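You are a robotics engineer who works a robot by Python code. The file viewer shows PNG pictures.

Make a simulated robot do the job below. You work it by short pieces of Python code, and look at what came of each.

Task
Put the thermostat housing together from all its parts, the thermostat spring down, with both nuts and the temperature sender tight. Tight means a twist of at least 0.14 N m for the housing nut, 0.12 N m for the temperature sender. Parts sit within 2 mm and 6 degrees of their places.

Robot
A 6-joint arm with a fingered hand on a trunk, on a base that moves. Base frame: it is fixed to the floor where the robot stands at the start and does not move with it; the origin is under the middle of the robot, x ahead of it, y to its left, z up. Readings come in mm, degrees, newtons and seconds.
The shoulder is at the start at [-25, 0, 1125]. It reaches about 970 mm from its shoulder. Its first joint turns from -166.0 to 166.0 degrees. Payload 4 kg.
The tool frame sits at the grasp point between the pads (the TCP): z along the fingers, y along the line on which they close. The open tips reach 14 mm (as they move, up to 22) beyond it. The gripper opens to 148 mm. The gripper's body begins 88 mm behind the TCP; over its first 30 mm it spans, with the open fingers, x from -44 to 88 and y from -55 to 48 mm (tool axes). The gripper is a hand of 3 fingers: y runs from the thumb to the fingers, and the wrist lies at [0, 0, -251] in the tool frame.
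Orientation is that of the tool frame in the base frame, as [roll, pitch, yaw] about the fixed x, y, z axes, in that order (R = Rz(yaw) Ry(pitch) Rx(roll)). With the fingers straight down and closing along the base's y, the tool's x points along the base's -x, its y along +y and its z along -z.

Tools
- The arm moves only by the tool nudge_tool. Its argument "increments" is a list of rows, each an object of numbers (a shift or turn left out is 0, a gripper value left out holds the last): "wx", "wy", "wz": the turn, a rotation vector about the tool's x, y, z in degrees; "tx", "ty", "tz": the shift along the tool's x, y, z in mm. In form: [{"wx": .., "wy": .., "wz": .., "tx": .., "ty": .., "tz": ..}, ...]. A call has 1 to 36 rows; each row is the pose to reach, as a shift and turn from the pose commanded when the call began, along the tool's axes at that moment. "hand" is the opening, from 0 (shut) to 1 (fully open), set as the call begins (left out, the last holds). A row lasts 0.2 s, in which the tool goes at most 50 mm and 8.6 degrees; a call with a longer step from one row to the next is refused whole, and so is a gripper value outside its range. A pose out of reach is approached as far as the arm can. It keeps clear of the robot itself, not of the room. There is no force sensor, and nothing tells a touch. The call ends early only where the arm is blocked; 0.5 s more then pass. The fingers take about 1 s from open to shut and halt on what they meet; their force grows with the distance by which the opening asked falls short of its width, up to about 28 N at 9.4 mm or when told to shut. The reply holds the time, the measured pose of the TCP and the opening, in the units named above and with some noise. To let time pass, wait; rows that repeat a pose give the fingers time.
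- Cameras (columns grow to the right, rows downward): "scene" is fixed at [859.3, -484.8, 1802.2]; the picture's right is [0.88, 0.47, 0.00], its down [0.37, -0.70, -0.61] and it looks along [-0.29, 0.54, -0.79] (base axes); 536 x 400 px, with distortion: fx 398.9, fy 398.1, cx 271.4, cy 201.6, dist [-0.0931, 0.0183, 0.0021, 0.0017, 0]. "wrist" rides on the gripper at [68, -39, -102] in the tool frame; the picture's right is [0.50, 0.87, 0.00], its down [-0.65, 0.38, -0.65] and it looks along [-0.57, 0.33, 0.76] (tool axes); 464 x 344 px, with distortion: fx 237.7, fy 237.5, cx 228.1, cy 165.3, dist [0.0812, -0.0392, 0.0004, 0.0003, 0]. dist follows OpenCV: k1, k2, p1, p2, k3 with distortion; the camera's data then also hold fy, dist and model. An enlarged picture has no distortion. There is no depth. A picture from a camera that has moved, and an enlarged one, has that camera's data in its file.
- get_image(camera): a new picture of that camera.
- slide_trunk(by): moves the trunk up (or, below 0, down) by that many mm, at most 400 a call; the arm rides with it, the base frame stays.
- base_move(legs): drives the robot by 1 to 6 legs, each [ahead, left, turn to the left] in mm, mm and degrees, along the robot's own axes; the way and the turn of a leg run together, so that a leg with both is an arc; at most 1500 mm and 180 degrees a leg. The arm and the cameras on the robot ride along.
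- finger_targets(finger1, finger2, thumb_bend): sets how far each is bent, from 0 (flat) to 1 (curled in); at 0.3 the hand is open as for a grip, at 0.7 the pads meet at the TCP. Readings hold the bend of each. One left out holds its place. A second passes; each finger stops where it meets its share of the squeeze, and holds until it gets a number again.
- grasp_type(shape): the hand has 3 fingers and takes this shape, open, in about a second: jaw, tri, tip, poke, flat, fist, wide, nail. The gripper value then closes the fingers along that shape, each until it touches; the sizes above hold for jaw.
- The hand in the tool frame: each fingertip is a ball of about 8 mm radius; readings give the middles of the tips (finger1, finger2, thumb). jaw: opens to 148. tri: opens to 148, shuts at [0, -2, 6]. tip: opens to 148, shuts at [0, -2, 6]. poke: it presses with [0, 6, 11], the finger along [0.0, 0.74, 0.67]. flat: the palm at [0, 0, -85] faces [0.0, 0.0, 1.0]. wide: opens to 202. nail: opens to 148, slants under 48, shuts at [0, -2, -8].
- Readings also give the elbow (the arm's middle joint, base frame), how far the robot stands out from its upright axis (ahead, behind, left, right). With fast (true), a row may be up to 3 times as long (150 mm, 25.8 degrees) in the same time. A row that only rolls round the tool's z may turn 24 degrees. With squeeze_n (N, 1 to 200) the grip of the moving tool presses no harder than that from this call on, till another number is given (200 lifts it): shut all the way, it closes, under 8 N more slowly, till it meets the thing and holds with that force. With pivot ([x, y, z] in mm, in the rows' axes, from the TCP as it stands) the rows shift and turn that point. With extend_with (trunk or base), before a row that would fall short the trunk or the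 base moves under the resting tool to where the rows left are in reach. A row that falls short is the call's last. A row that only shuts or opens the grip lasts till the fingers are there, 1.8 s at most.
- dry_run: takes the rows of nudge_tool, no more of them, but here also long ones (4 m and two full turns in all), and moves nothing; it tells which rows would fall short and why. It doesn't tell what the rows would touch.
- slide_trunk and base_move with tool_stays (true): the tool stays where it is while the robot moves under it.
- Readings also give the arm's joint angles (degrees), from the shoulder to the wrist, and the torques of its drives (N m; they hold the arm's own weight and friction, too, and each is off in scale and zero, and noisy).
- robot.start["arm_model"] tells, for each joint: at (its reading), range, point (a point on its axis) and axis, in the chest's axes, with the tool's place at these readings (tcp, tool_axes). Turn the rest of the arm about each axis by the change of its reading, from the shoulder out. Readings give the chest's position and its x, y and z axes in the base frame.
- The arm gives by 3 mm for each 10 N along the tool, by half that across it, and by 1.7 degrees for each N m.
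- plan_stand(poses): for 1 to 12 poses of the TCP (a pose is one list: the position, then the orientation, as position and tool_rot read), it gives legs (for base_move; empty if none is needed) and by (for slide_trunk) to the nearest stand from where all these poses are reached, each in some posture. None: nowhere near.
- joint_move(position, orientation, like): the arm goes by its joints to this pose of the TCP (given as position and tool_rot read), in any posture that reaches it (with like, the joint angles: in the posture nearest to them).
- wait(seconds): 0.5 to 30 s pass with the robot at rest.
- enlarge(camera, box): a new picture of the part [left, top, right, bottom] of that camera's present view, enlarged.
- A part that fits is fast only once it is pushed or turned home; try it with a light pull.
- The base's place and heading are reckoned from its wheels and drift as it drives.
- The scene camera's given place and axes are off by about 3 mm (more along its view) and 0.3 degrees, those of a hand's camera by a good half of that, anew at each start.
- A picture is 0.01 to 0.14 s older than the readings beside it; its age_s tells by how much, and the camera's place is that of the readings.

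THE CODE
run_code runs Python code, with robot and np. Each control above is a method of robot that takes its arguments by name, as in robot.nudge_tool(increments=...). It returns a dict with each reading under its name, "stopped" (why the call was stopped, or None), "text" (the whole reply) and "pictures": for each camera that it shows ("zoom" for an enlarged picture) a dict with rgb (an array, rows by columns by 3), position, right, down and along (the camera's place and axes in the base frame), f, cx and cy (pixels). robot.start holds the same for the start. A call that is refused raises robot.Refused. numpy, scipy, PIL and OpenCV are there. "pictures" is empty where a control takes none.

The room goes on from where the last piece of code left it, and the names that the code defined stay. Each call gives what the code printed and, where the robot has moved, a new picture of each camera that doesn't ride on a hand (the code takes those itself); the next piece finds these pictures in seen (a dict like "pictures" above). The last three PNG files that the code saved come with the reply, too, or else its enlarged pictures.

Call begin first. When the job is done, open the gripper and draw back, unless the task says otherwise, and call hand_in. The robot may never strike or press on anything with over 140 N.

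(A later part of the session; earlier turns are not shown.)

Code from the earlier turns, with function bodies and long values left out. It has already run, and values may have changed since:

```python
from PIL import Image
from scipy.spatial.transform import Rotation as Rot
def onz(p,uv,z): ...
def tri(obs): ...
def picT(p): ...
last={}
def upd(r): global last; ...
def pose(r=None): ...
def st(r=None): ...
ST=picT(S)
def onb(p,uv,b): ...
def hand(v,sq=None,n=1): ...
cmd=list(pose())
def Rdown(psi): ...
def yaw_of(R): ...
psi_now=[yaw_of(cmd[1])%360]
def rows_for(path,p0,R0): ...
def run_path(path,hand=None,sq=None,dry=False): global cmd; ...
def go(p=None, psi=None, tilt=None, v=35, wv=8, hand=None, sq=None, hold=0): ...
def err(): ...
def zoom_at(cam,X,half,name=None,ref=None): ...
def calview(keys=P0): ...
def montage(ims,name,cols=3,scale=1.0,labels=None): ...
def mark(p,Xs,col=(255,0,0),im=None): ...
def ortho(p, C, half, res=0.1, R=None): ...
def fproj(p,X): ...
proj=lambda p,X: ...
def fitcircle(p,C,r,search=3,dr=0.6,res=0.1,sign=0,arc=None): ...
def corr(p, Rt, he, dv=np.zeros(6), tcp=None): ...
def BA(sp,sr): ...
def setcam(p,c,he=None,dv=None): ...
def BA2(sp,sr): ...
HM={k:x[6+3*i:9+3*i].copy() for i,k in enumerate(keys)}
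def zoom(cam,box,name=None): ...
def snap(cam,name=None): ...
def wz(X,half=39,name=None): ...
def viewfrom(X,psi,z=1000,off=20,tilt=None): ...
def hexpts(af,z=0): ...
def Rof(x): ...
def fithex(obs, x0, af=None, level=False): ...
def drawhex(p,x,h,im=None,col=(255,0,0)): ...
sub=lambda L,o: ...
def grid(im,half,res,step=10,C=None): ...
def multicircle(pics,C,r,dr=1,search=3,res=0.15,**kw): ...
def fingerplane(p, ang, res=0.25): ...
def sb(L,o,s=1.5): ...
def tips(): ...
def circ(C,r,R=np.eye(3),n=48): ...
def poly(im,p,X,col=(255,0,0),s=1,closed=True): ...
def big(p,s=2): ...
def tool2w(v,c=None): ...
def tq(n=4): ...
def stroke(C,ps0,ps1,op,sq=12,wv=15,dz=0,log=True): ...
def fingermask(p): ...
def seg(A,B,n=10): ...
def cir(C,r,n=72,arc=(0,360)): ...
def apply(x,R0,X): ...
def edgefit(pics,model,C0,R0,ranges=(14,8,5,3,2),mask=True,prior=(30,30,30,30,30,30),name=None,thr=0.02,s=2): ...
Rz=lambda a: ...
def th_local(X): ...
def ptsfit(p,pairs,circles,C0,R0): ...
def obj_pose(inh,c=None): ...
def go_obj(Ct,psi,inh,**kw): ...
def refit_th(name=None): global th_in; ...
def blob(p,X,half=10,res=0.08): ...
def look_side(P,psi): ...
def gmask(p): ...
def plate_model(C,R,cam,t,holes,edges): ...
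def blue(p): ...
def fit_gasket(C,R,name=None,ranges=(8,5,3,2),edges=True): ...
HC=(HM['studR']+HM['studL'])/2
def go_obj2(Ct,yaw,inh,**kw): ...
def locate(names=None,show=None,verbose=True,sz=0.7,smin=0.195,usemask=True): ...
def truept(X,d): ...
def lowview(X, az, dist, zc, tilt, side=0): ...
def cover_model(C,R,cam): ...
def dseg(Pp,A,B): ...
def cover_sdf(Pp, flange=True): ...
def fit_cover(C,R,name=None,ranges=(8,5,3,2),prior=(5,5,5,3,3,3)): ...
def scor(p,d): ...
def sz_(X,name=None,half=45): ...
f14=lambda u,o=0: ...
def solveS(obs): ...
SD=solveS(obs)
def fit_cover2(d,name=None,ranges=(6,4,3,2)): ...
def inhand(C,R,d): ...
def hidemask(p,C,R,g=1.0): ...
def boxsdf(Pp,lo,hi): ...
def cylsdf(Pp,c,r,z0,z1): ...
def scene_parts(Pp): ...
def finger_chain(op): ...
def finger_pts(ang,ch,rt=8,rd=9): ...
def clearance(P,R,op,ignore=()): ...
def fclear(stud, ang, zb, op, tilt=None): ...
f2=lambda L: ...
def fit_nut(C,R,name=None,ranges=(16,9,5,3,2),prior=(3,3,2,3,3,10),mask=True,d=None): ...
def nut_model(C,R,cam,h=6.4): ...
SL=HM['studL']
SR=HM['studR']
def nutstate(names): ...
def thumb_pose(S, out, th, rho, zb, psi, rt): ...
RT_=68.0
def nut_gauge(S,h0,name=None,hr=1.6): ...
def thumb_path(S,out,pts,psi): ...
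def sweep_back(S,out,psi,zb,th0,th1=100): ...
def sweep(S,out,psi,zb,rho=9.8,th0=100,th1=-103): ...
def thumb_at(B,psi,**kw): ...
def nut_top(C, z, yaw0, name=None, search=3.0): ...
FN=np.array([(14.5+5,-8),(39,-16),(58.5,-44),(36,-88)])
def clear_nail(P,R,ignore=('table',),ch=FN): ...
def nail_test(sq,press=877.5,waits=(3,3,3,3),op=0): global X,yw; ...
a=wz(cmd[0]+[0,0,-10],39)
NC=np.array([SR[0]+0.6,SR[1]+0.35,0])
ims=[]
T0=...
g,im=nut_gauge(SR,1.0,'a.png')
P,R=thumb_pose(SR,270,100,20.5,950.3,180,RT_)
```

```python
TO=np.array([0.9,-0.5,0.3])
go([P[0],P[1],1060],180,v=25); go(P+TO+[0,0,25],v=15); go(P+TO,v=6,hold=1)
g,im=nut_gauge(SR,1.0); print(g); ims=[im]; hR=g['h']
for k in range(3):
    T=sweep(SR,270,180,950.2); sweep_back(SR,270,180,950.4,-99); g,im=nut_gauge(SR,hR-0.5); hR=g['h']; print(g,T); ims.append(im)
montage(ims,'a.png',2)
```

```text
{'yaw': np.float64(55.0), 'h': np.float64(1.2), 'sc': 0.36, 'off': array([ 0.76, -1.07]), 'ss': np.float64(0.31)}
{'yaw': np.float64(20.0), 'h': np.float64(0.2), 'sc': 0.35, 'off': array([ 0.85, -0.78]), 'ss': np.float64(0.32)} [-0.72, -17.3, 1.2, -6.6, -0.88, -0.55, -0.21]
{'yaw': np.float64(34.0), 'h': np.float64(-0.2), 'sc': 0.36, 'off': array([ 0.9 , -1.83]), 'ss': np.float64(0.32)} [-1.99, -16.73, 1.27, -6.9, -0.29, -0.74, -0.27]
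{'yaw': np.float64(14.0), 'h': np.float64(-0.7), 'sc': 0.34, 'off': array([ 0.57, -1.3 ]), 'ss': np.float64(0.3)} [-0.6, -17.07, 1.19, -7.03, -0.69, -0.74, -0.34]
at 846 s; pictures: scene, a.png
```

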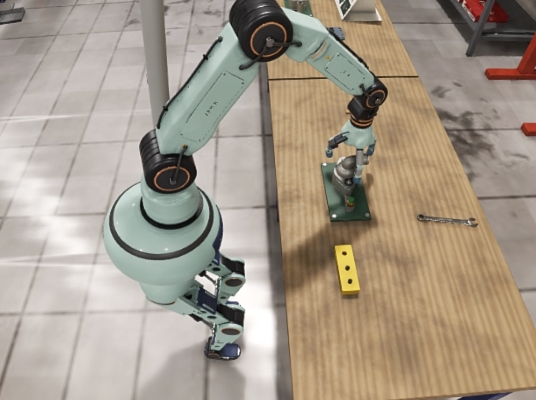

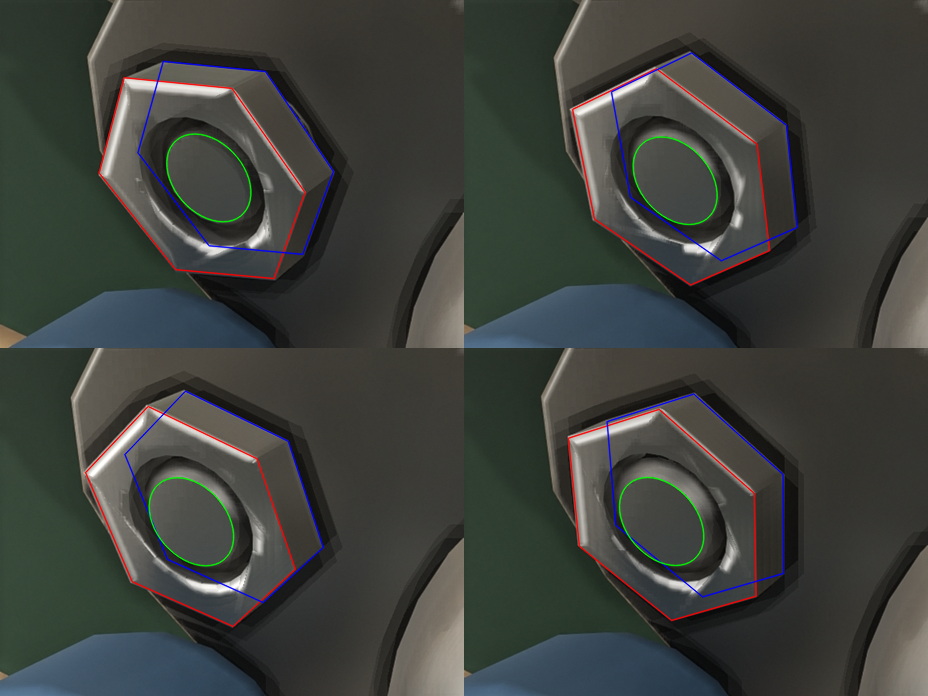

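```python
TO=np.array([0.8,-1.0,0.3]); ims=[]
for k in range(7):
    T=sweep(SR,270,180,949.9); sweep_back(SR,270,180,950.3,-99); g,im=nut_gauge(SR,hR-0.5); hR=g['h']; print(g,T); ims.append(im)
    if hR<-2.9: break
montage(ims[-3:],'a.png',3)
go(cmd[0]+[0,0,30],v=10); go([cmd[0][0],cmd[0][1],1055],v=20); hand(1.0,n=2)
def survey():
    qs=[]
    for psi in (235,150,65):
        viewfrom(HC,psi,1045,10); d=locate(['bNR','bFR','bNL','bFL','studL','studR'],verbose=False,smin=0.27); c=wz(HC+[0,0,-10],95); qs.append(setcam(c,c['cmd'],None,d))
    return qs
qs=survey()
montage([grid(ortho(q,[HC[0],HC[1],941.4],62,0.16),62,0.16)[140:-140] for q in qs],'b.png',1,1.0)
```

```text
{'yaw': np.float64(20.0), 'h': np.float64(-1.4), 'sc': 0.45, 'off': array([-0.13, -1.07]), 'ss': np.float64(0.29)} [-0.6, -16.86, 1.28, -6.7, -0.8, -0.5, -0.33]
{'yaw': np.float64(32.0), 'h': np.float64(-2.0), 'sc': 0.4, 'off': array([ 0.26, -1.12]), 'ss': np.float64(0.28)} [-1.4, -17.33, 1.24, -7.06, -0.49, -0.58, -0.28]
{'yaw': np.float64(13.0), 'h': np.float64(-2.2), 'sc': 0.29, 'off': array([ 0.39, -2.47]), 'ss': np.float64(0.24)} [-0.79, -16.6, 1.29, -6.86, -0.85, -0.67, -0.27]
{'yaw': np.float64(12.0), 'h': np.float64(-3.0), 'sc': 0.3, 'off': array([ 0.24, -2.48]), 'ss': np.float64(0.24)} [-1.17, -16.46, 1.23, -7.48, -0.63, -0.96, -0.38]
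offset [-0.1   1.    0.66  0.02  0.07  0.16] n 2 rms 0.037
offset [-0.68  0.69  0.41 -0.18 -0.01 -0.03] n 5 rms 0.05
offset [-1.09  1.01  0.34  0.04  0.02  0.2 ] n 4 rms 0.035
at 891 s; pictures: scene, a.png, b.png
```

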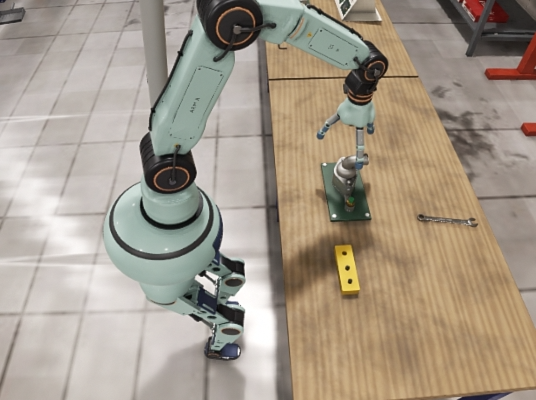

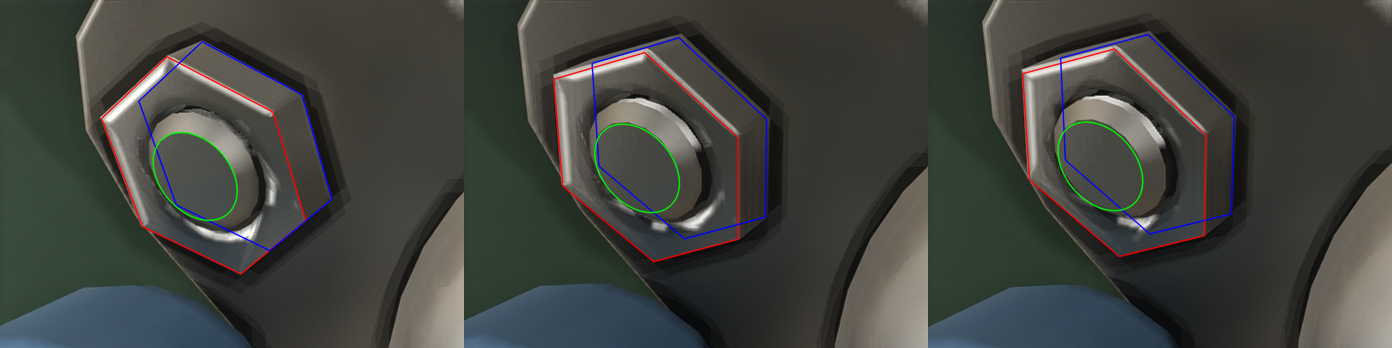

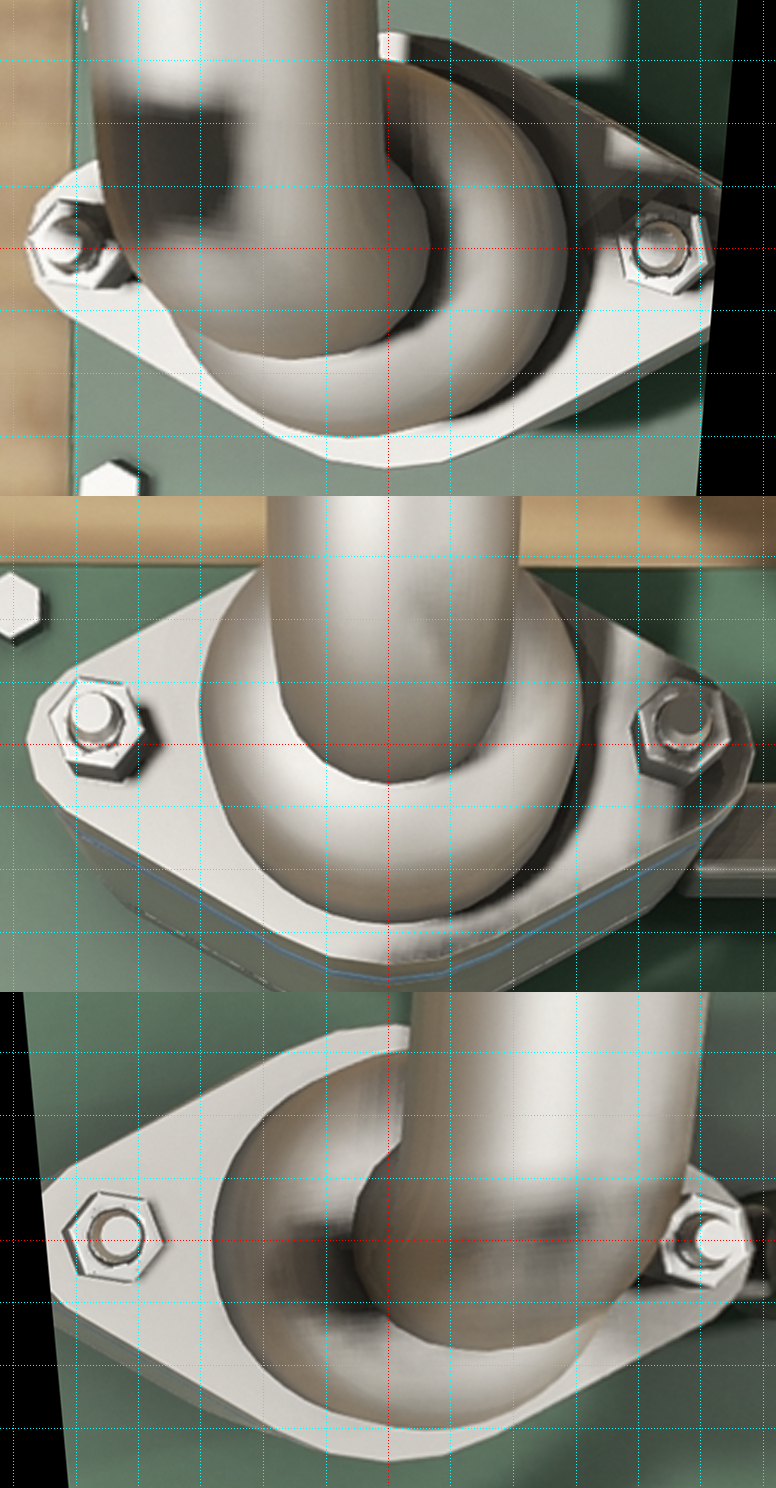

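```python
hand(120/148,n=3); upd(robot.wait(seconds=0.7)); print(last['fingertips'])
TO=np.array([1.1,-0.6,0.2])
P,R=thumb_pose(SL,90,100,20.5,950,0,RT_)
go([cmd[0][0],cmd[0][1],1060]); go([P[0],P[1],1060],0,v=25); go(P+TO+[0,0,25],v=15); go(P+TO,v=6,hold=1)
g,im=nut_gauge(SL,-2.9); print(g); ims=[im]; hL=g['h']; prev=g
for k in range(6):
    T=sweep(SL,90,0,949.4,rho=9.5); sweep_back(SL,90,0,950.2,-99); g,im=nut_gauge(SL,hL-0.3,hr=1.0); hL=g['h']; print(g,T); ims.append(im)
    if abs((g['yaw']-prev['yaw']+30)%60-30)<=2 and abs(g['h']-prev['h'])<0.2: break
    prev=g
montage(ims[-6:],'a.png',3)
```

```text
[[59.3, 34.2, 6.0], [-59.4, 33.9, 6.3], [0.7, -67.5, 5.8]]
{'yaw': np.float64(21.0), 'h': np.float64(-2.9), 'sc': 0.42, 'off': array([1.28, 0.18]), 'ss': np.float64(0.46)}
{'yaw': np.float64(20.0), 'h': np.float64(-3.1), 'sc': 0.41, 'off': array([ 0.71, -1.46]), 'ss': np.float64(0.45)} [-1.73, -15.53, 1.29, -3.99, -0.38, 0.8, -0.21]
{'yaw': np.float64(30.0), 'h': np.float64(-3.5), 'sc': 0.44, 'off': array([0.83, 0.84]), 'ss': np.float64(0.43)} [-1.97, -16.13, 1.29, -5.22, -0.26, 0.11, -0.11]
{'yaw': np.float64(23.0), 'h': np.float64(-3.5), 'sc': 0.39, 'off': array([1.41, 0.57]), 'ss': np.float64(0.45)} [-1.44, -16.82, 1.35, -5.54, -0.15, 0.15, -0.09]
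{'yaw': np.float64(21.0), 'h': np.float64(-3.5), 'sc': 0.4, 'off': array([0.4 , 0.58]), 'ss': np.float64(0.44)} [-1.52, -15.12, 1.5, -3.28, -0.61, 1.05, -0.29]
at 933 s; pictures: scene, a.png
```

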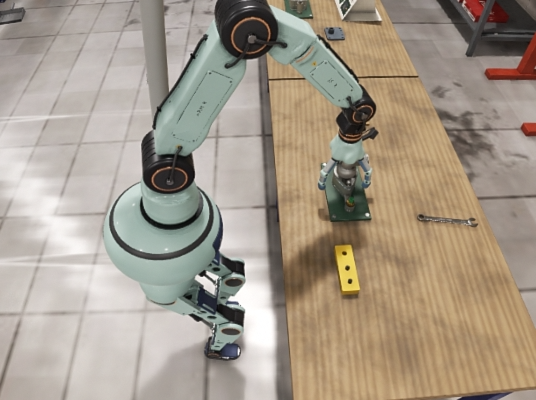

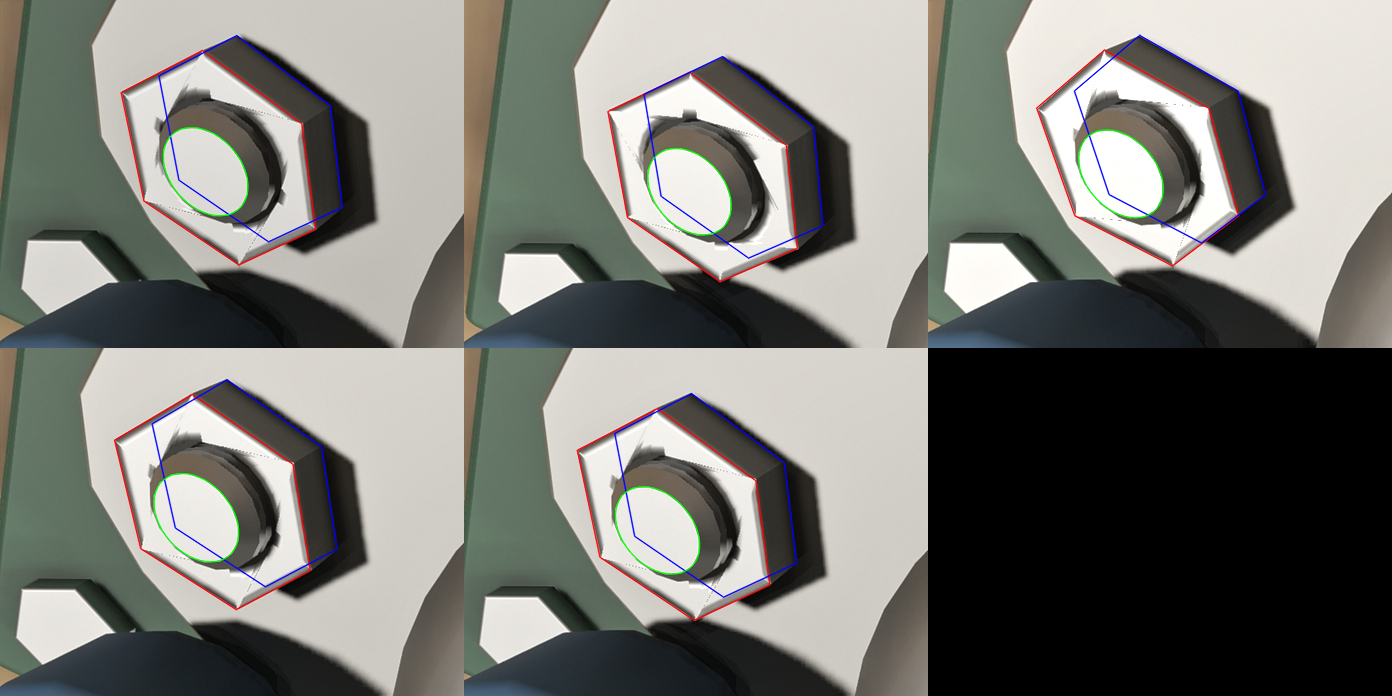

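```python
ims=[]; prev=g
for k in range(3):
    T=sweep(SL,90,0,948.2,rho=10.0); sweep_back(SL,90,0,950.2,-99); g,im=nut_gauge(SL,hL-0.3,hr=1.0); hL=g['h']; print(g,T); ims.append(im)
montage(ims[-6:],'a.png',3)
```

```text
{'yaw': np.float64(31.0), 'h': np.float64(-3.7), 'sc': 0.45, 'off': array([0.72, 0.07]), 'ss': np.float64(0.44)} [-2.12, -15.79, 1.34, -4.71, -0.23, 0.39, -0.2]
{'yaw': np.float64(32.0), 'h': np.float64(-3.7), 'sc': 0.44, 'off': array([ 0.94, -0.2 ]), 'ss': np.float64(0.45)} [-1.95, -16.59, 1.03, -5.27, -0.24, 0.16, -0.14]
{'yaw': np.float64(24.0), 'h': np.float64(-3.7), 'sc': 0.4, 'off': array([1.47, 0.17]), 'ss': np.float64(0.45)} [-2.27, -15.2, 1.21, -3.02, -0.22, 1.07, -0.36]
at 957 s; pictures: scene, a.png
```

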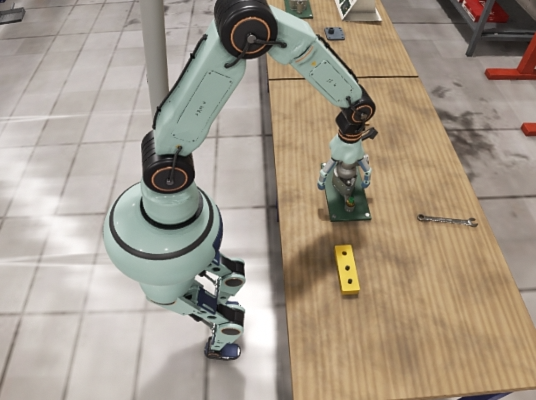

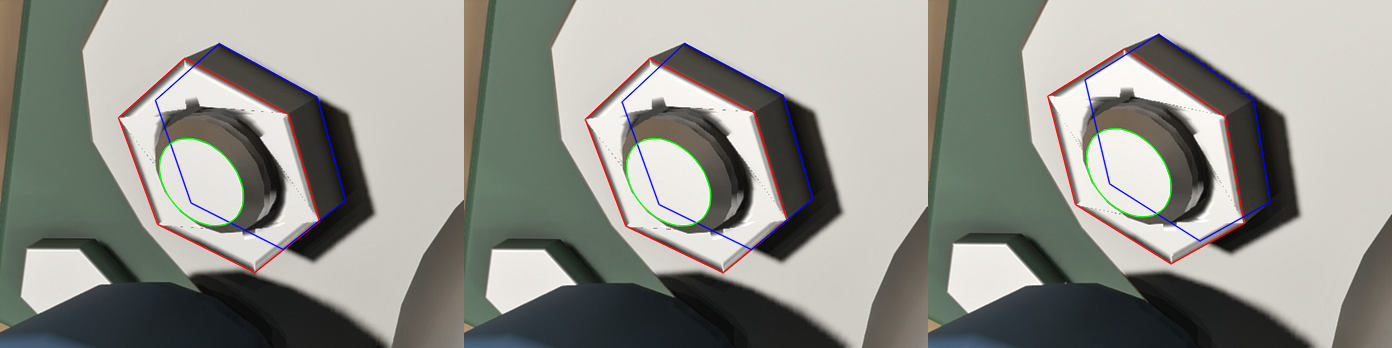

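```python
go(cmd[0]+[0,0,30],v=10); go([cmd[0][0],cmd[0][1],1065],v=20); hand(1.0,n=2)
STc=scor(ST,SD); wr0=onz(STc,(420,217),884); wo0=onz(STc,(473,222),883); print(wr0,wo0)
WV=[]
go([900,-210,1065],150); go([935,-212,960],150,v=20,hold=1); st()
WV.append([wz(wr0,39),wz((wr0+wo0)/2,110),wz(wo0,39)])
go([940,-190,960],70,hold=1); st(); WV.append([wz(wr0,39),wz((wr0+wo0)/2,150),wz(wo0,39)])
go([940,-230,960],225,hold=1); st(); WV.append([wz(wr0,39),wz((wr0+wo0)/2,150),wz(wo0,39)])
montage(sum(WV,[]),'a.png',3,1.1)
```

```text
[ 939.09 -228.07  884.  ] [1090.62 -254.01  883.  ]
t 966.5 pos [ 933.8  -210.54  960.2 ] rpy [180.   -0.1 149.9] open 146.5 jaw bend [0.3, 0.3, 0.31] q [-1.0, 47.9, 0.0, 56.4, 0.0, 68.1, -60.9]
t 968.9 pos [ 938.52 -187.97  960.1 ] rpy [-179.9    0.1   69.9] open 146.5 jaw bend [0.3, 0.3, 0.31] q [-3.0, 49.0, 0.0, 54.5, -0.4, 69.1, 21.2]
t 973.2 pos [ 938.72 -228.84  959.1 ] rpy [ 179.7   -0.1 -134.9] open 146.5 jaw bend [0.3, 0.3, 0.31] q [0.6, 49.1, 0.0, 54.3, 0.1, 69.3, -137.9]
at 973 s; pictures: scene, a.png
```

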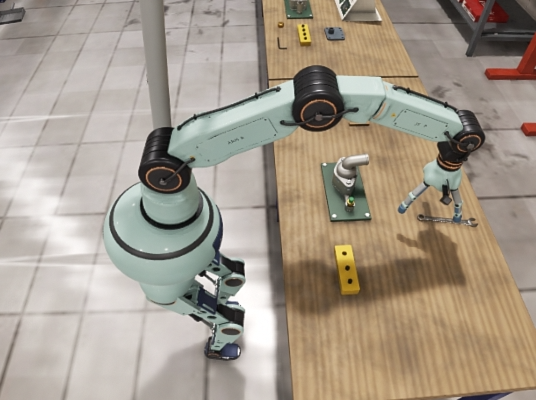

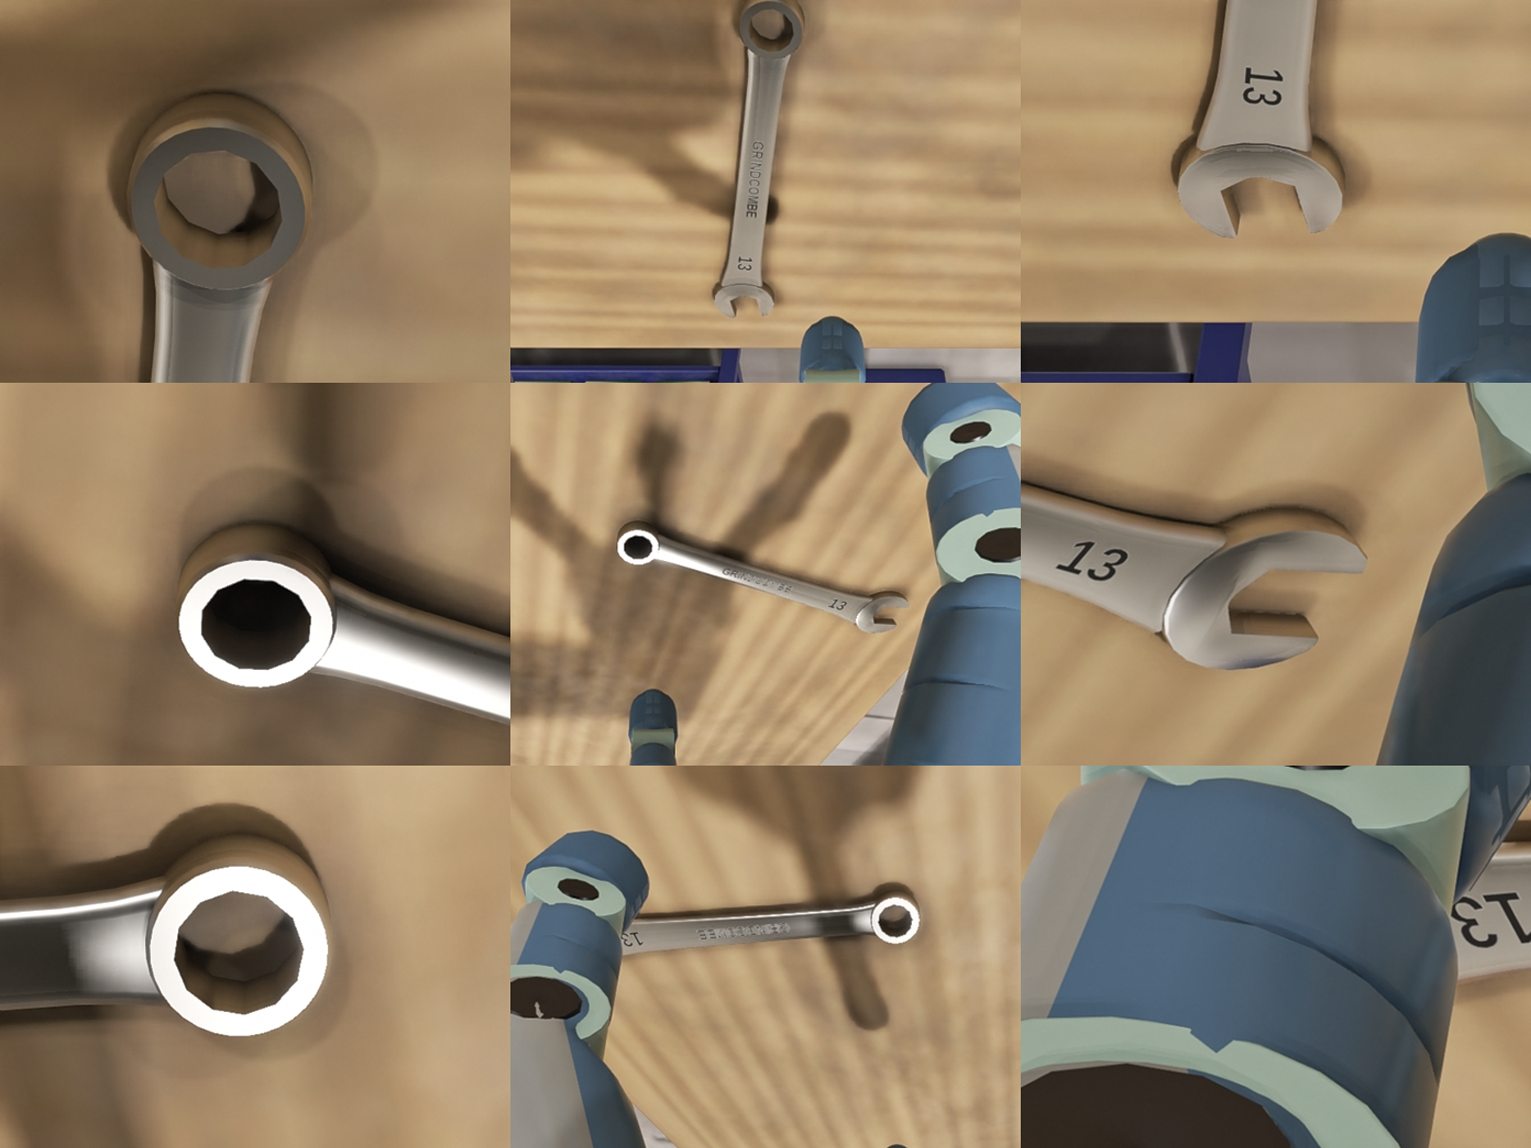

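```python
f11=lambda u,r,c:(np.array([u[0]-510.4*c,u[1]-382.8*r],float)+.5)/1.1-.5
RC,e=tri([(WV[0][0],f11((218,208),0,0)),(WV[1][0],f11((256,623),1,0)),(WV[2][0],f11((238,951),2,0))]); print('ring top centre',RC,e)
t1,e=tri([(WV[0][2],f11((1232,238),0,2)),(WV[1][2],f11((1318,638),1,2))]); print('jaw tip R',t1,e)
t2,e=tri([(WV[0][2],f11((1314,233),0,2)),(WV[1][2],f11((1366,558),1,2))]); print('jaw tip L',t2,e,np.linalg.norm(t1-t2))
for nm,a_,b_ in [('13',(1262,88),(1090,561)),('throatR',(1222,192),(1231,634)),('throatL',(1296,187),(1257,572))]:
    print(nm,tri([(WV[0][2],f11(a_,0,2)),(WV[1][2],f11(b_,1,2))]))
Cr,Rr_,e=edgefit([w_[0] for w_ in WV],cir((0,0,0),10.0,60),RC,np.eye(3),mask=False,ranges=(10,6,3,2)); print(Cr,Rr_[:,2],e)
ims=[grid(ortho(w_[0],RC,14,0.06),14,0.06,5) for w_ in WV]+[grid(ortho(w_[2],(t1+t2)/2-[8,0,0],20,0.086),20,0.086,5) for w_ in WV[:2]]
montage(ims,'a.png',3)
mid=(RC+(t1+t2)/2)/2; mid[2]=885
Image.fromarray(np.rot90(grid(ortho(WV[1][1],mid,95,0.15),95,0.15)[:,400:-400])).save('b.png'); print(mid)
```

```text
ring top centre [ 939.74 -231.89  889.56] [0.85, 0.36, 0.62]
jaw tip R [1100.92 -262.94  886.  ] [0.34, 0.34]
jaw tip L [1100.5  -247.53  884.64] [0.1, 0.1] 15.473890834606067
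13 (array([1057.2 , -252.82,  887.33]), [0.35, 0.35])
throatR (array([1085.24, -262.84,  887.67]), [0.57, 0.57])
throatL (array([1080.99, -248.9 ,  889.48]), [0.28, 0.28])
[ 939.96 -231.54  890.98] [-0.03  0.02  1.  ] (155, 0.63)
[1020.23 -243.56  885.  ]
at 973 s; pictures: a.png, b.png
```

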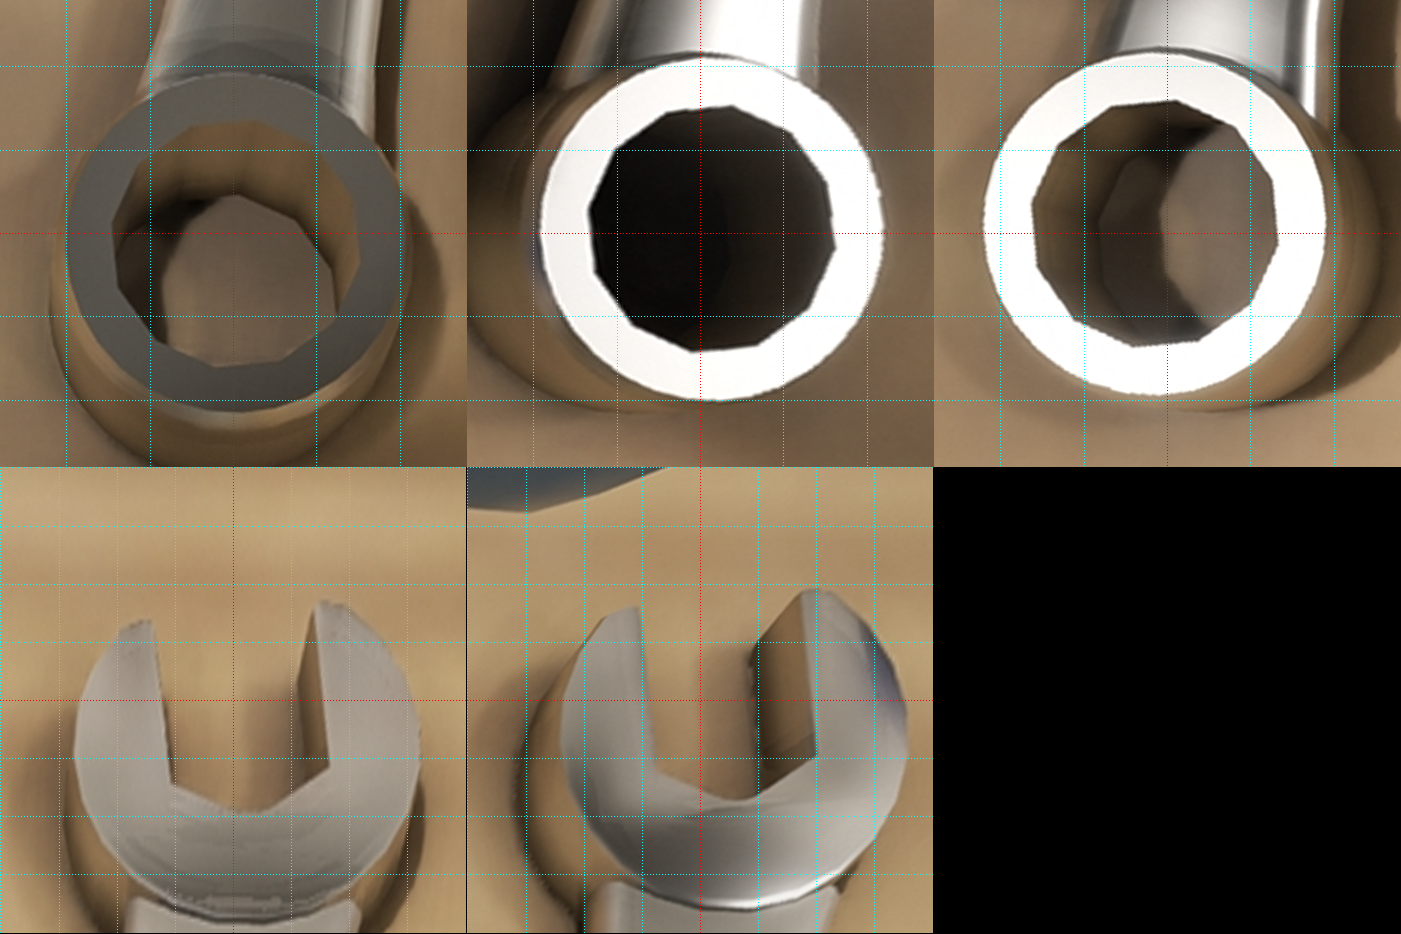

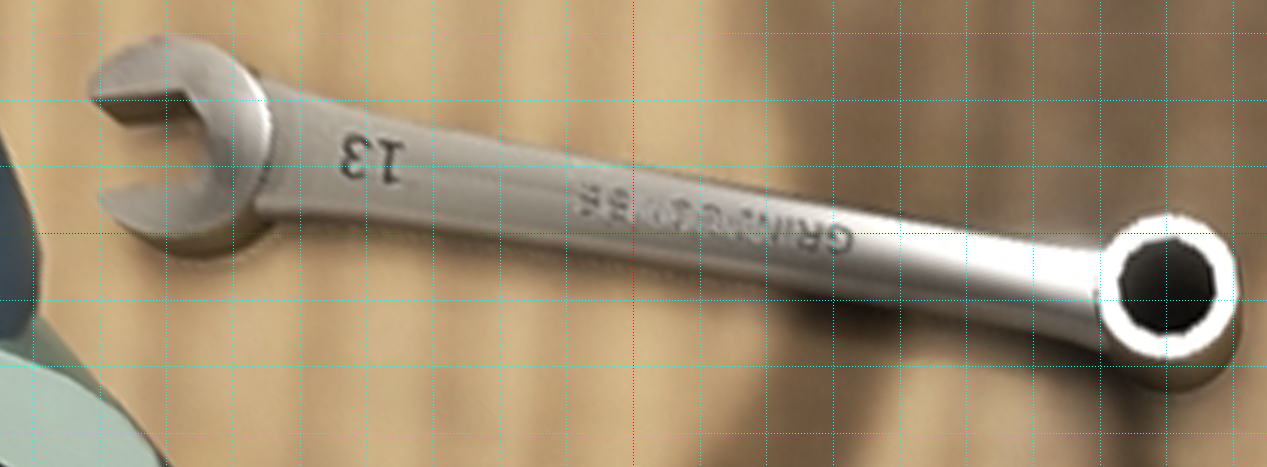

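```python
go([900,-210,1065],180); hand(120/148,n=3); upd(robot.wait(seconds=0.7))
TO=np.array([0.5,-1.2,0.0])
P,R=thumb_pose(SR,270,100,20.5,950,180,RT_)
go([P[0],P[1],1065],180,v=30); go(P+TO+[0,0,25],v=15); go(P+TO,v=6,hold=1)
g,im=nut_gauge(SR,-3.0); print(g); ims=[im]; hR=g['h']; prev=g
for k in range(5):
    T=sweep(SR,270,180,949.0,rho=9.8); sweep_back(SR,270,180,950.2,-99); g,im=nut_gauge(SR,hR-0.3,hr=1.0); hR=g['h']; print(g,T); ims.append(im)
    if abs((g['yaw']-prev['yaw']+30)%60-30)<=8 and abs(g['h']-prev['h'])<0.15: break
    prev=g
montage(ims[-6:],'a.png',3)
```

```text
{'yaw': np.float64(12.0), 'h': np.float64(-3.0), 'sc': 0.39, 'off': array([ 0.21, -0.93]), 'ss': np.float64(0.26)}
{'yaw': np.float64(26.0), 'h': np.float64(-3.2), 'sc': 0.33, 'off': array([ 0.72, -0.82]), 'ss': np.float64(0.27)} [-1.64, -16.16, 1.09, -6.93, -0.66, -1.67, -0.48]
{'yaw': np.float64(12.0), 'h': np.float64(-3.3), 'sc': 0.36, 'off': array([ 0.71, -1.67]), 'ss': np.float64(0.26)} [-1.17, -16.83, 1.2, -6.7, -0.49, -0.76, -0.27]
{'yaw': np.float64(48.0), 'h': np.float64(-3.4), 'sc': 0.44, 'off': array([ 0.35, -1.1 ]), 'ss': np.float64(0.26)} [-2.35, -16.57, 1.21, -6.77, -0.2, -0.58, -0.16]
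{'yaw': np.float64(34.0), 'h': np.float64(-3.7), 'sc': 0.37, 'off': array([ 0.26, -1.34]), 'ss': np.float64(0.25)} [-1.28, -16.13, 1.21, -7.0, -0.41, -0.68, -0.25]
{'yaw': np.float64(28.0), 'h': np.float64(-3.7), 'sc': 0.46, 'off': array([ 0.37, -1.22]), 'ss': np.float64(0.26)} [-2.18, -16.14, 1.18, -6.34, -0.16, -0.57, -0.21]
at 1024 s; pictures: scene, a.png
```

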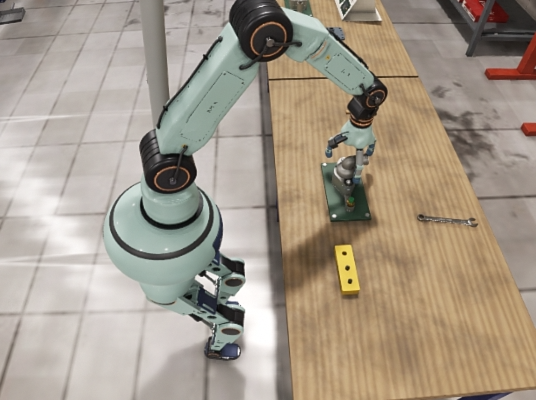

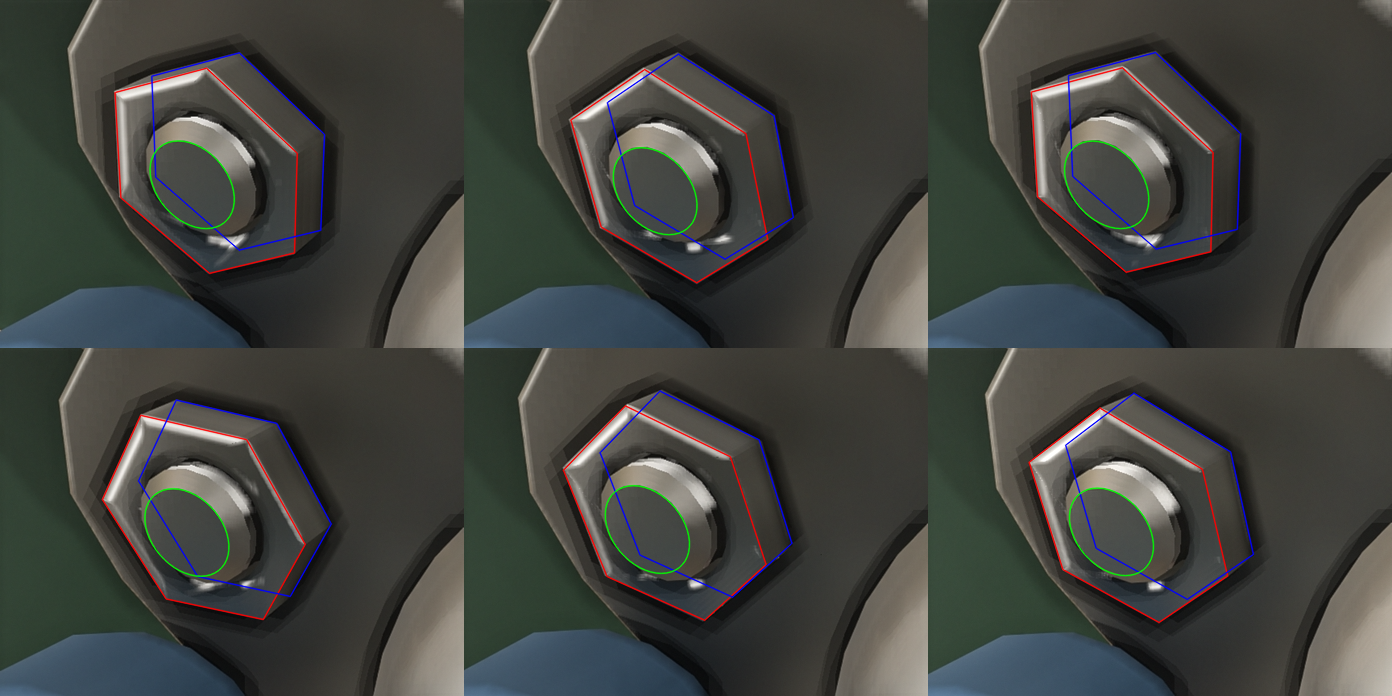

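```python
print(cmd, psi_now)
go(cmd[0]+[0,0,30],v=10); go([cmd[0][0],cmd[0][1],1065],v=20)
st()
```

```text
[array([758.31, -68.01, 956.2 ]), array([[-1.,  0.,  0.],
       [ 0.,  1.,  0.],
       [ 0.,  0., -1.]])] [180]
t 1026.5 pos [ 756.42  -66.15 1062.3 ] rpy [-179.9    0.  -180. ] open 119.1 jaw bend [0.38, 0.38, 0.38] q [-18.2, 16.6, 0.0, 95.8, -2.8, 60.5, -72.7]
at 1026 s; pictures: scene
```

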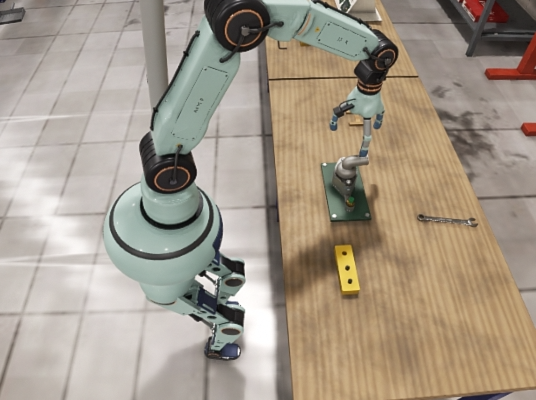

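```python
print(HM)
p=sz_([1020,-243,884],'a.png',50)
```

```text
{'studR': array([ 737.62, -138.37,  952.29]), 'studL': array([738.15, -47.96, 952.3 ]), 'boss': array([ 737.35, -191.68,  914.94]), 'bore': array([737.85, -93.19, 927.66]), 'bNR': array([ 689.87, -217.8 ,  894.38]), 'bFR': array([ 784.39, -218.25,  894.63]), 'bNL': array([691.02, -18.44, 894.64]), 'bFL': array([785.47, -19.  , 894.63])}
at 1026 s; pictures: a.png
```

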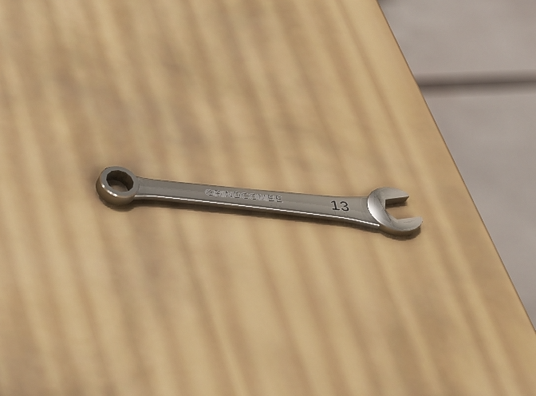

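```python
for nm,X,azs in (('R',SR,(215,225,240,255)),('L',SL,(145,135,120,100))):
    for az in azs:
        for tilt in (40,50):
            P,psi,tl,lo=lowview(X,az,150,962,tilt); R=Rot.from_rotvec(tl,degrees=True).as_matrix()@Rdown(psi)
            print(nm,az,tilt,P.round(0),psi,round(lo),clearance(P,R,120))
```

```text
R 215 40 [ 718. -153.  934.] 185 893 (np.float64(1.2), 'sender')
R 215 50 [ 720. -151.  956.] 185 911 (np.float64(-3.2), 'sender')
R 225 40 [ 721. -156.  934.] 195 893 (np.float64(2.1), 'dome')
R 225 50 [ 723. -154.  956.] 195 911 (np.float64(0.8), 'sender')
R 240 40 [ 726. -160.  934.] 210 893 (np.float64(-2.8), 'dome')
R 240 50 [ 727. -157.  956.] 210 911 (np.float64(4.9), 'dome')
R 255 40 [ 732. -162.  934.] 225 893 (np.float64(-8.0), 'dome')
R 255 50 [ 732. -159.  956.] 225 911 (np.float64(4.0), 'dome')
L 145 40 [718. -34. 934.] 115 893 (np.float64(5.9), 'dome')
L 145 50 [720. -36. 956.] 115 911 (np.float64(10.4), 'dome')
L 135 40 [721. -31. 934.] 105 893 (np.float64(2.0), 'dome')
L 135 50 [723. -33. 956.] 105 911 (np.float64(7.7), 'dome')
L 120 40 [726. -27. 934.] 90 893 (np.float64(-2.9), 'dome')
L 120 50 [727. -29. 956.] 90 911 (np.float64(4.9), 'dome')
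L 100 40 [734. -24. 934.] 70 893 (np.float64(-9.5), 'dome')
L 100 50 [734. -27. 956.] 70 911 (np.float64(4.3), 'dome')
at 1026 s; pictures: none, as the robot has not moved
```

```python
def lowgo(X,az,dist,zc,tilt,zt=1075):
    P,psi,tl,lo=lowview(X,az,dist,zc,tilt); R=Rot.from_rotvec(tl,degrees=True).as_matrix()@Rdown(psi)
    cl=[clearance(P+[0,0,dz],R,120) for dz in np.arange(0,zt-P[2],10)]; print(P,psi,lo,min(cl))
    assert min(cl)[0]>10 and lo>895
    go([P[0],P[1],zt],psi,tilt=tl); go(P,psi,tilt=tl,v=25,hold=2)
    return P,psi,tl
P_,ps_,tl_=lowgo(SL,135,190,962,48)
st()
p=wz(SL+[0,0,-8],39); Image.fromarray(big(p,2)).save('a.png'); pLlow=p
go([P_[0],P_[1],1075],ps_,tilt=tl_)
```

```text
[694.33  -4.46 952.  ] 105 907.519876999177 (np.float64(33.6), 'dome')
t 1030.9 pos [693.94  -5.15 951.7 ] rpy [151.   39.9  94.2] open 119.1 jaw bend [0.38, 0.38, 0.38] q [-50.4, 30.0, 0.0, 117.9, -69.2, 59.4, 88.5]
at 1032 s; pictures: scene, a.png
```

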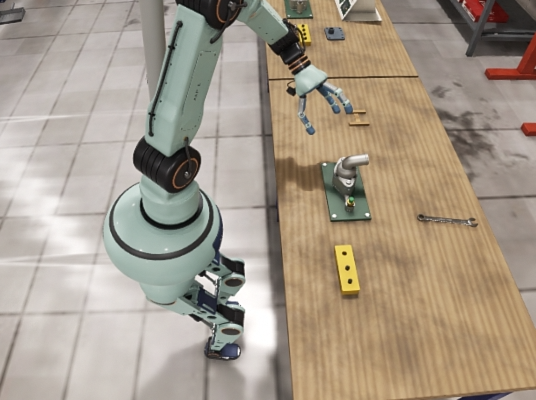

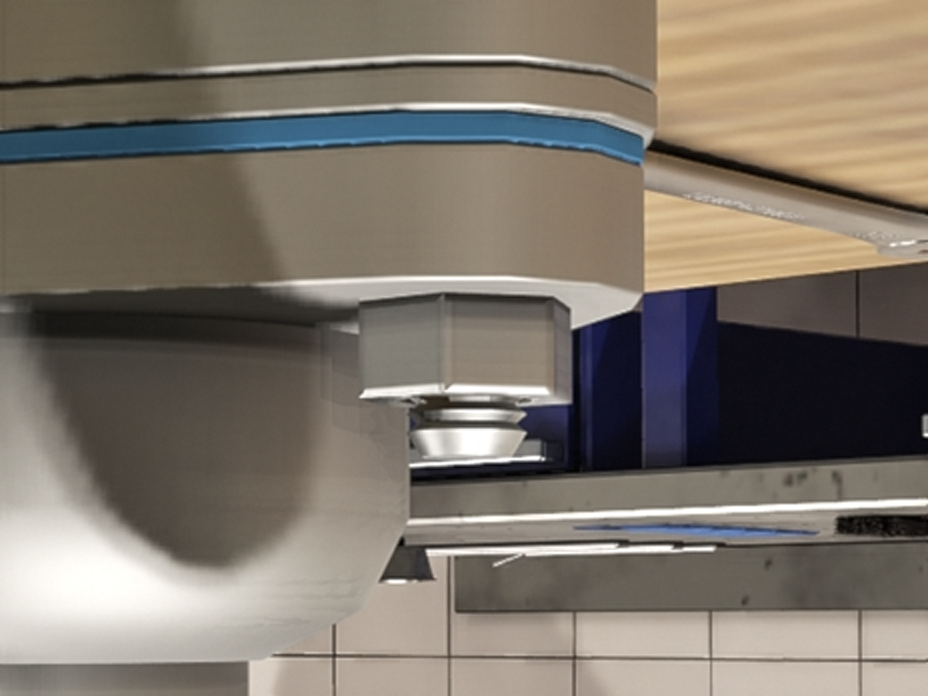

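```python
P_,ps_,tl_=lowgo(SL,125,175,942.5,60)
st()
p=wz(SL+[0,0,-8],39); Image.fromarray(big(p,2)[::-1,::-1]).save('a.png'); pLlow2=p
go([P_[0],P_[1],1075],ps_,tilt=tl_)
```

```text
[710.74  -9.2  959.39] 95 910.8804538186346 (np.float64(32.1), 'plate')
t 1034.7 pos [708.37  -8.87 960.3 ] rpy [138.8  48.6  75.8] open 119.1 jaw bend [0.38, 0.38, 0.38] q [-51.4, 38.6, 0.0, 108.1, -67.0, 74.9, 93.1]
at 1036 s; pictures: scene, a.png
```

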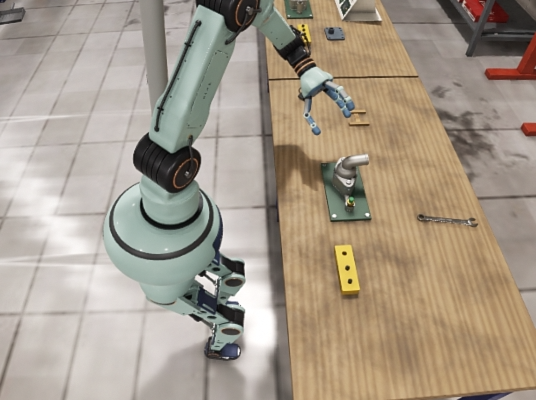

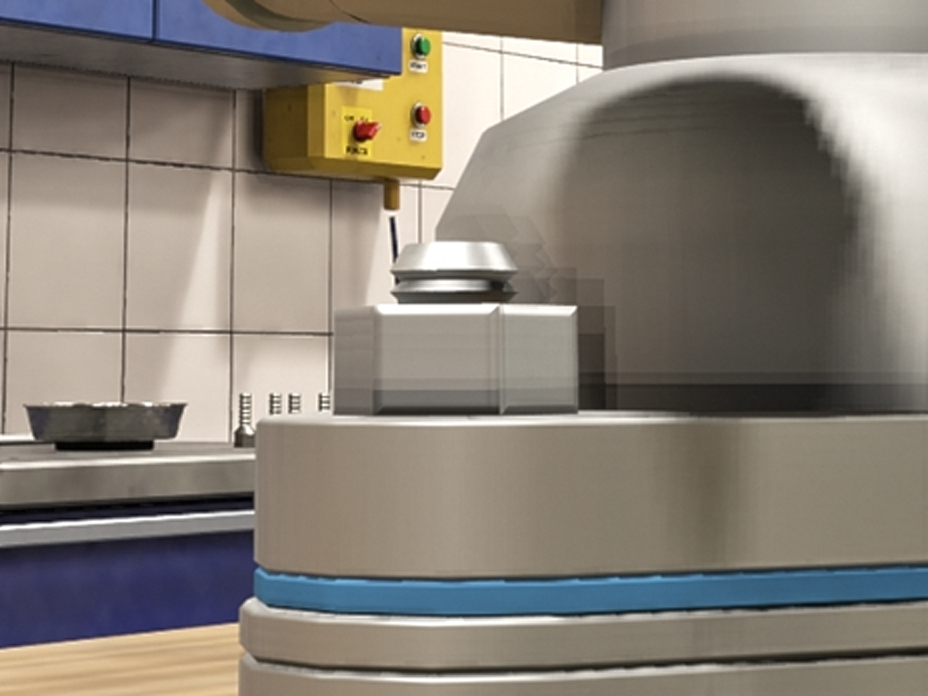

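```python
go([720,-100,1085],165,tilt=[0,0,0])
P_,ps_,tl_=lowgo(SR,232,175,943,60,zt=1085)
st()
p=wz(SR+[0,0,-8],39); Image.fromarray(big(p,2)[::-1,::-1]).save('a.png'); pRlow2=p
go([P_[0],P_[1],1085],ps_,tilt=tl_)
print(FN)
for nm,X,pss in (('L',SL,range(105,145,5)),('R',SR,range(160,200,5))):
    for ps in pss:
        print(nm,ps,[clearance(np.array([X[0],X[1],956.5]),Rdown(ps),op,ignore=('flange','studs')) for op in (8,13,22)], min(clearance(np.array([X[0],X[1],z]),Rdown(ps),22,ignore=('flange','studs')) for z in range(957,1040,5)))
```

```text
[ 708.57 -175.92  959.89] 202 911.3804538186346 (np.float64(10.7), 'sender')
t 1041.1 pos [ 711.07 -157.63 1082.5 ] rpy [ 146.9   33.9 -176.8] open 119.1 jaw bend [0.38, 0.38, 0.38] q [15.8, 0.4, 0.0, 130.6, 69.2, 48.6, -172.9]
[[ 19.5  -8. ]
 [ 39.  -16. ]
 [ 58.5 -44. ]
 [ 36.  -88. ]]
L 105 [(np.float64(-9.1), 'dome'), (np.float64(-10.1), 'dome'), (np.float64(-11.9), 'dome')] (np.float64(-11.8), 'dome')
L 110 [(np.float64(-6.6), 'dome'), (np.float64(-7.6), 'dome'), (np.float64(-9.1), 'dome')] (np.float64(-9.0), 'dome')
L 115 [(np.float64(-3.9), 'dome'), (np.float64(-4.8), 'dome'), (np.float64(-6.2), 'dome')] (np.float64(-6.0), 'dome')
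L 120 [(np.float64(-0.8), 'dome'), (np.float64(-1.7), 'dome'), (np.float64(-2.9), 'dome')] (np.float64(-2.8), 'dome')
L 125 [(np.float64(0.2), 'dome'), (np.float64(-0.1), 'dome'), (np.float64(-0.4), 'dome')] (np.float64(-0.3), 'dome')
L 130 [(np.float64(-1.5), 'dome'), (np.float64(-2.0), 'dome'), (np.float64(-2.5), 'dome')] (np.float64(-2.5), 'dome')
L 135 [(np.float64(-3.0), 'dome'), (np.float64(-3.8), 'dome'), (np.float64(-4.6), 'dome')] (np.float64(-4.6), 'dome')
L 140 [(np.float64(-4.7), 'dome'), (np.float64(-5.4), 'dome'), (np.float64(-6.7), 'dome')] (np.float64(-6.6), 'dome')
R 160 [(np.float64(-4.4), 'dome'), (np.float64(-5.2), 'dome'), (np.float64(-6.4), 'dome')] (np.float64(-6.3), 'dome')
R 165 [(np.float64(-2.8), 'dome'), (np.float64(-3.5), 'dome'), (np.float64(-4.3), 'dome')] (np.float64(-4.3), 'dome')
R 170 [(np.float64(-1.2), 'dome'), (np.float64(-1.7), 'dome'), (np.float64(-2.2), 'dome')] (np.float64(-2.2), 'dome')
R 175 [(np.float64(0.4), 'dome'), (np.float64(0.1), 'dome'), (np.float64(-0.1), 'dome')] (np.float64(-0.0), 'dome')
R 180 [(np.float64(-1.3), 'dome'), (np.float64(-2.1), 'dome'), (np.float64(-3.4), 'dome')] (np.float64(-3.2), 'dome')
R 185 [(np.float64(-4.2), 'dome'), (np.float64(-5.2), 'dome'), (np.float64(-6.6), 'dome')] (np.float64(-6.4), 'dome')
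R 190 [(np.float64(-7.0), 'dome'), (np.float64(-8.0), 'dome'), (np.float64(-9.5), 'dome')] (np.float64(-9.4), 'dome')
R 195 [(np.float64(-9.4), 'dome'), (np.float64(-10.4), 'dome'), (np.float64(-12.3), 'dome')] (np.float64(-12.1), 'dome')
at 1042 s; pictures: scene, a.png
```

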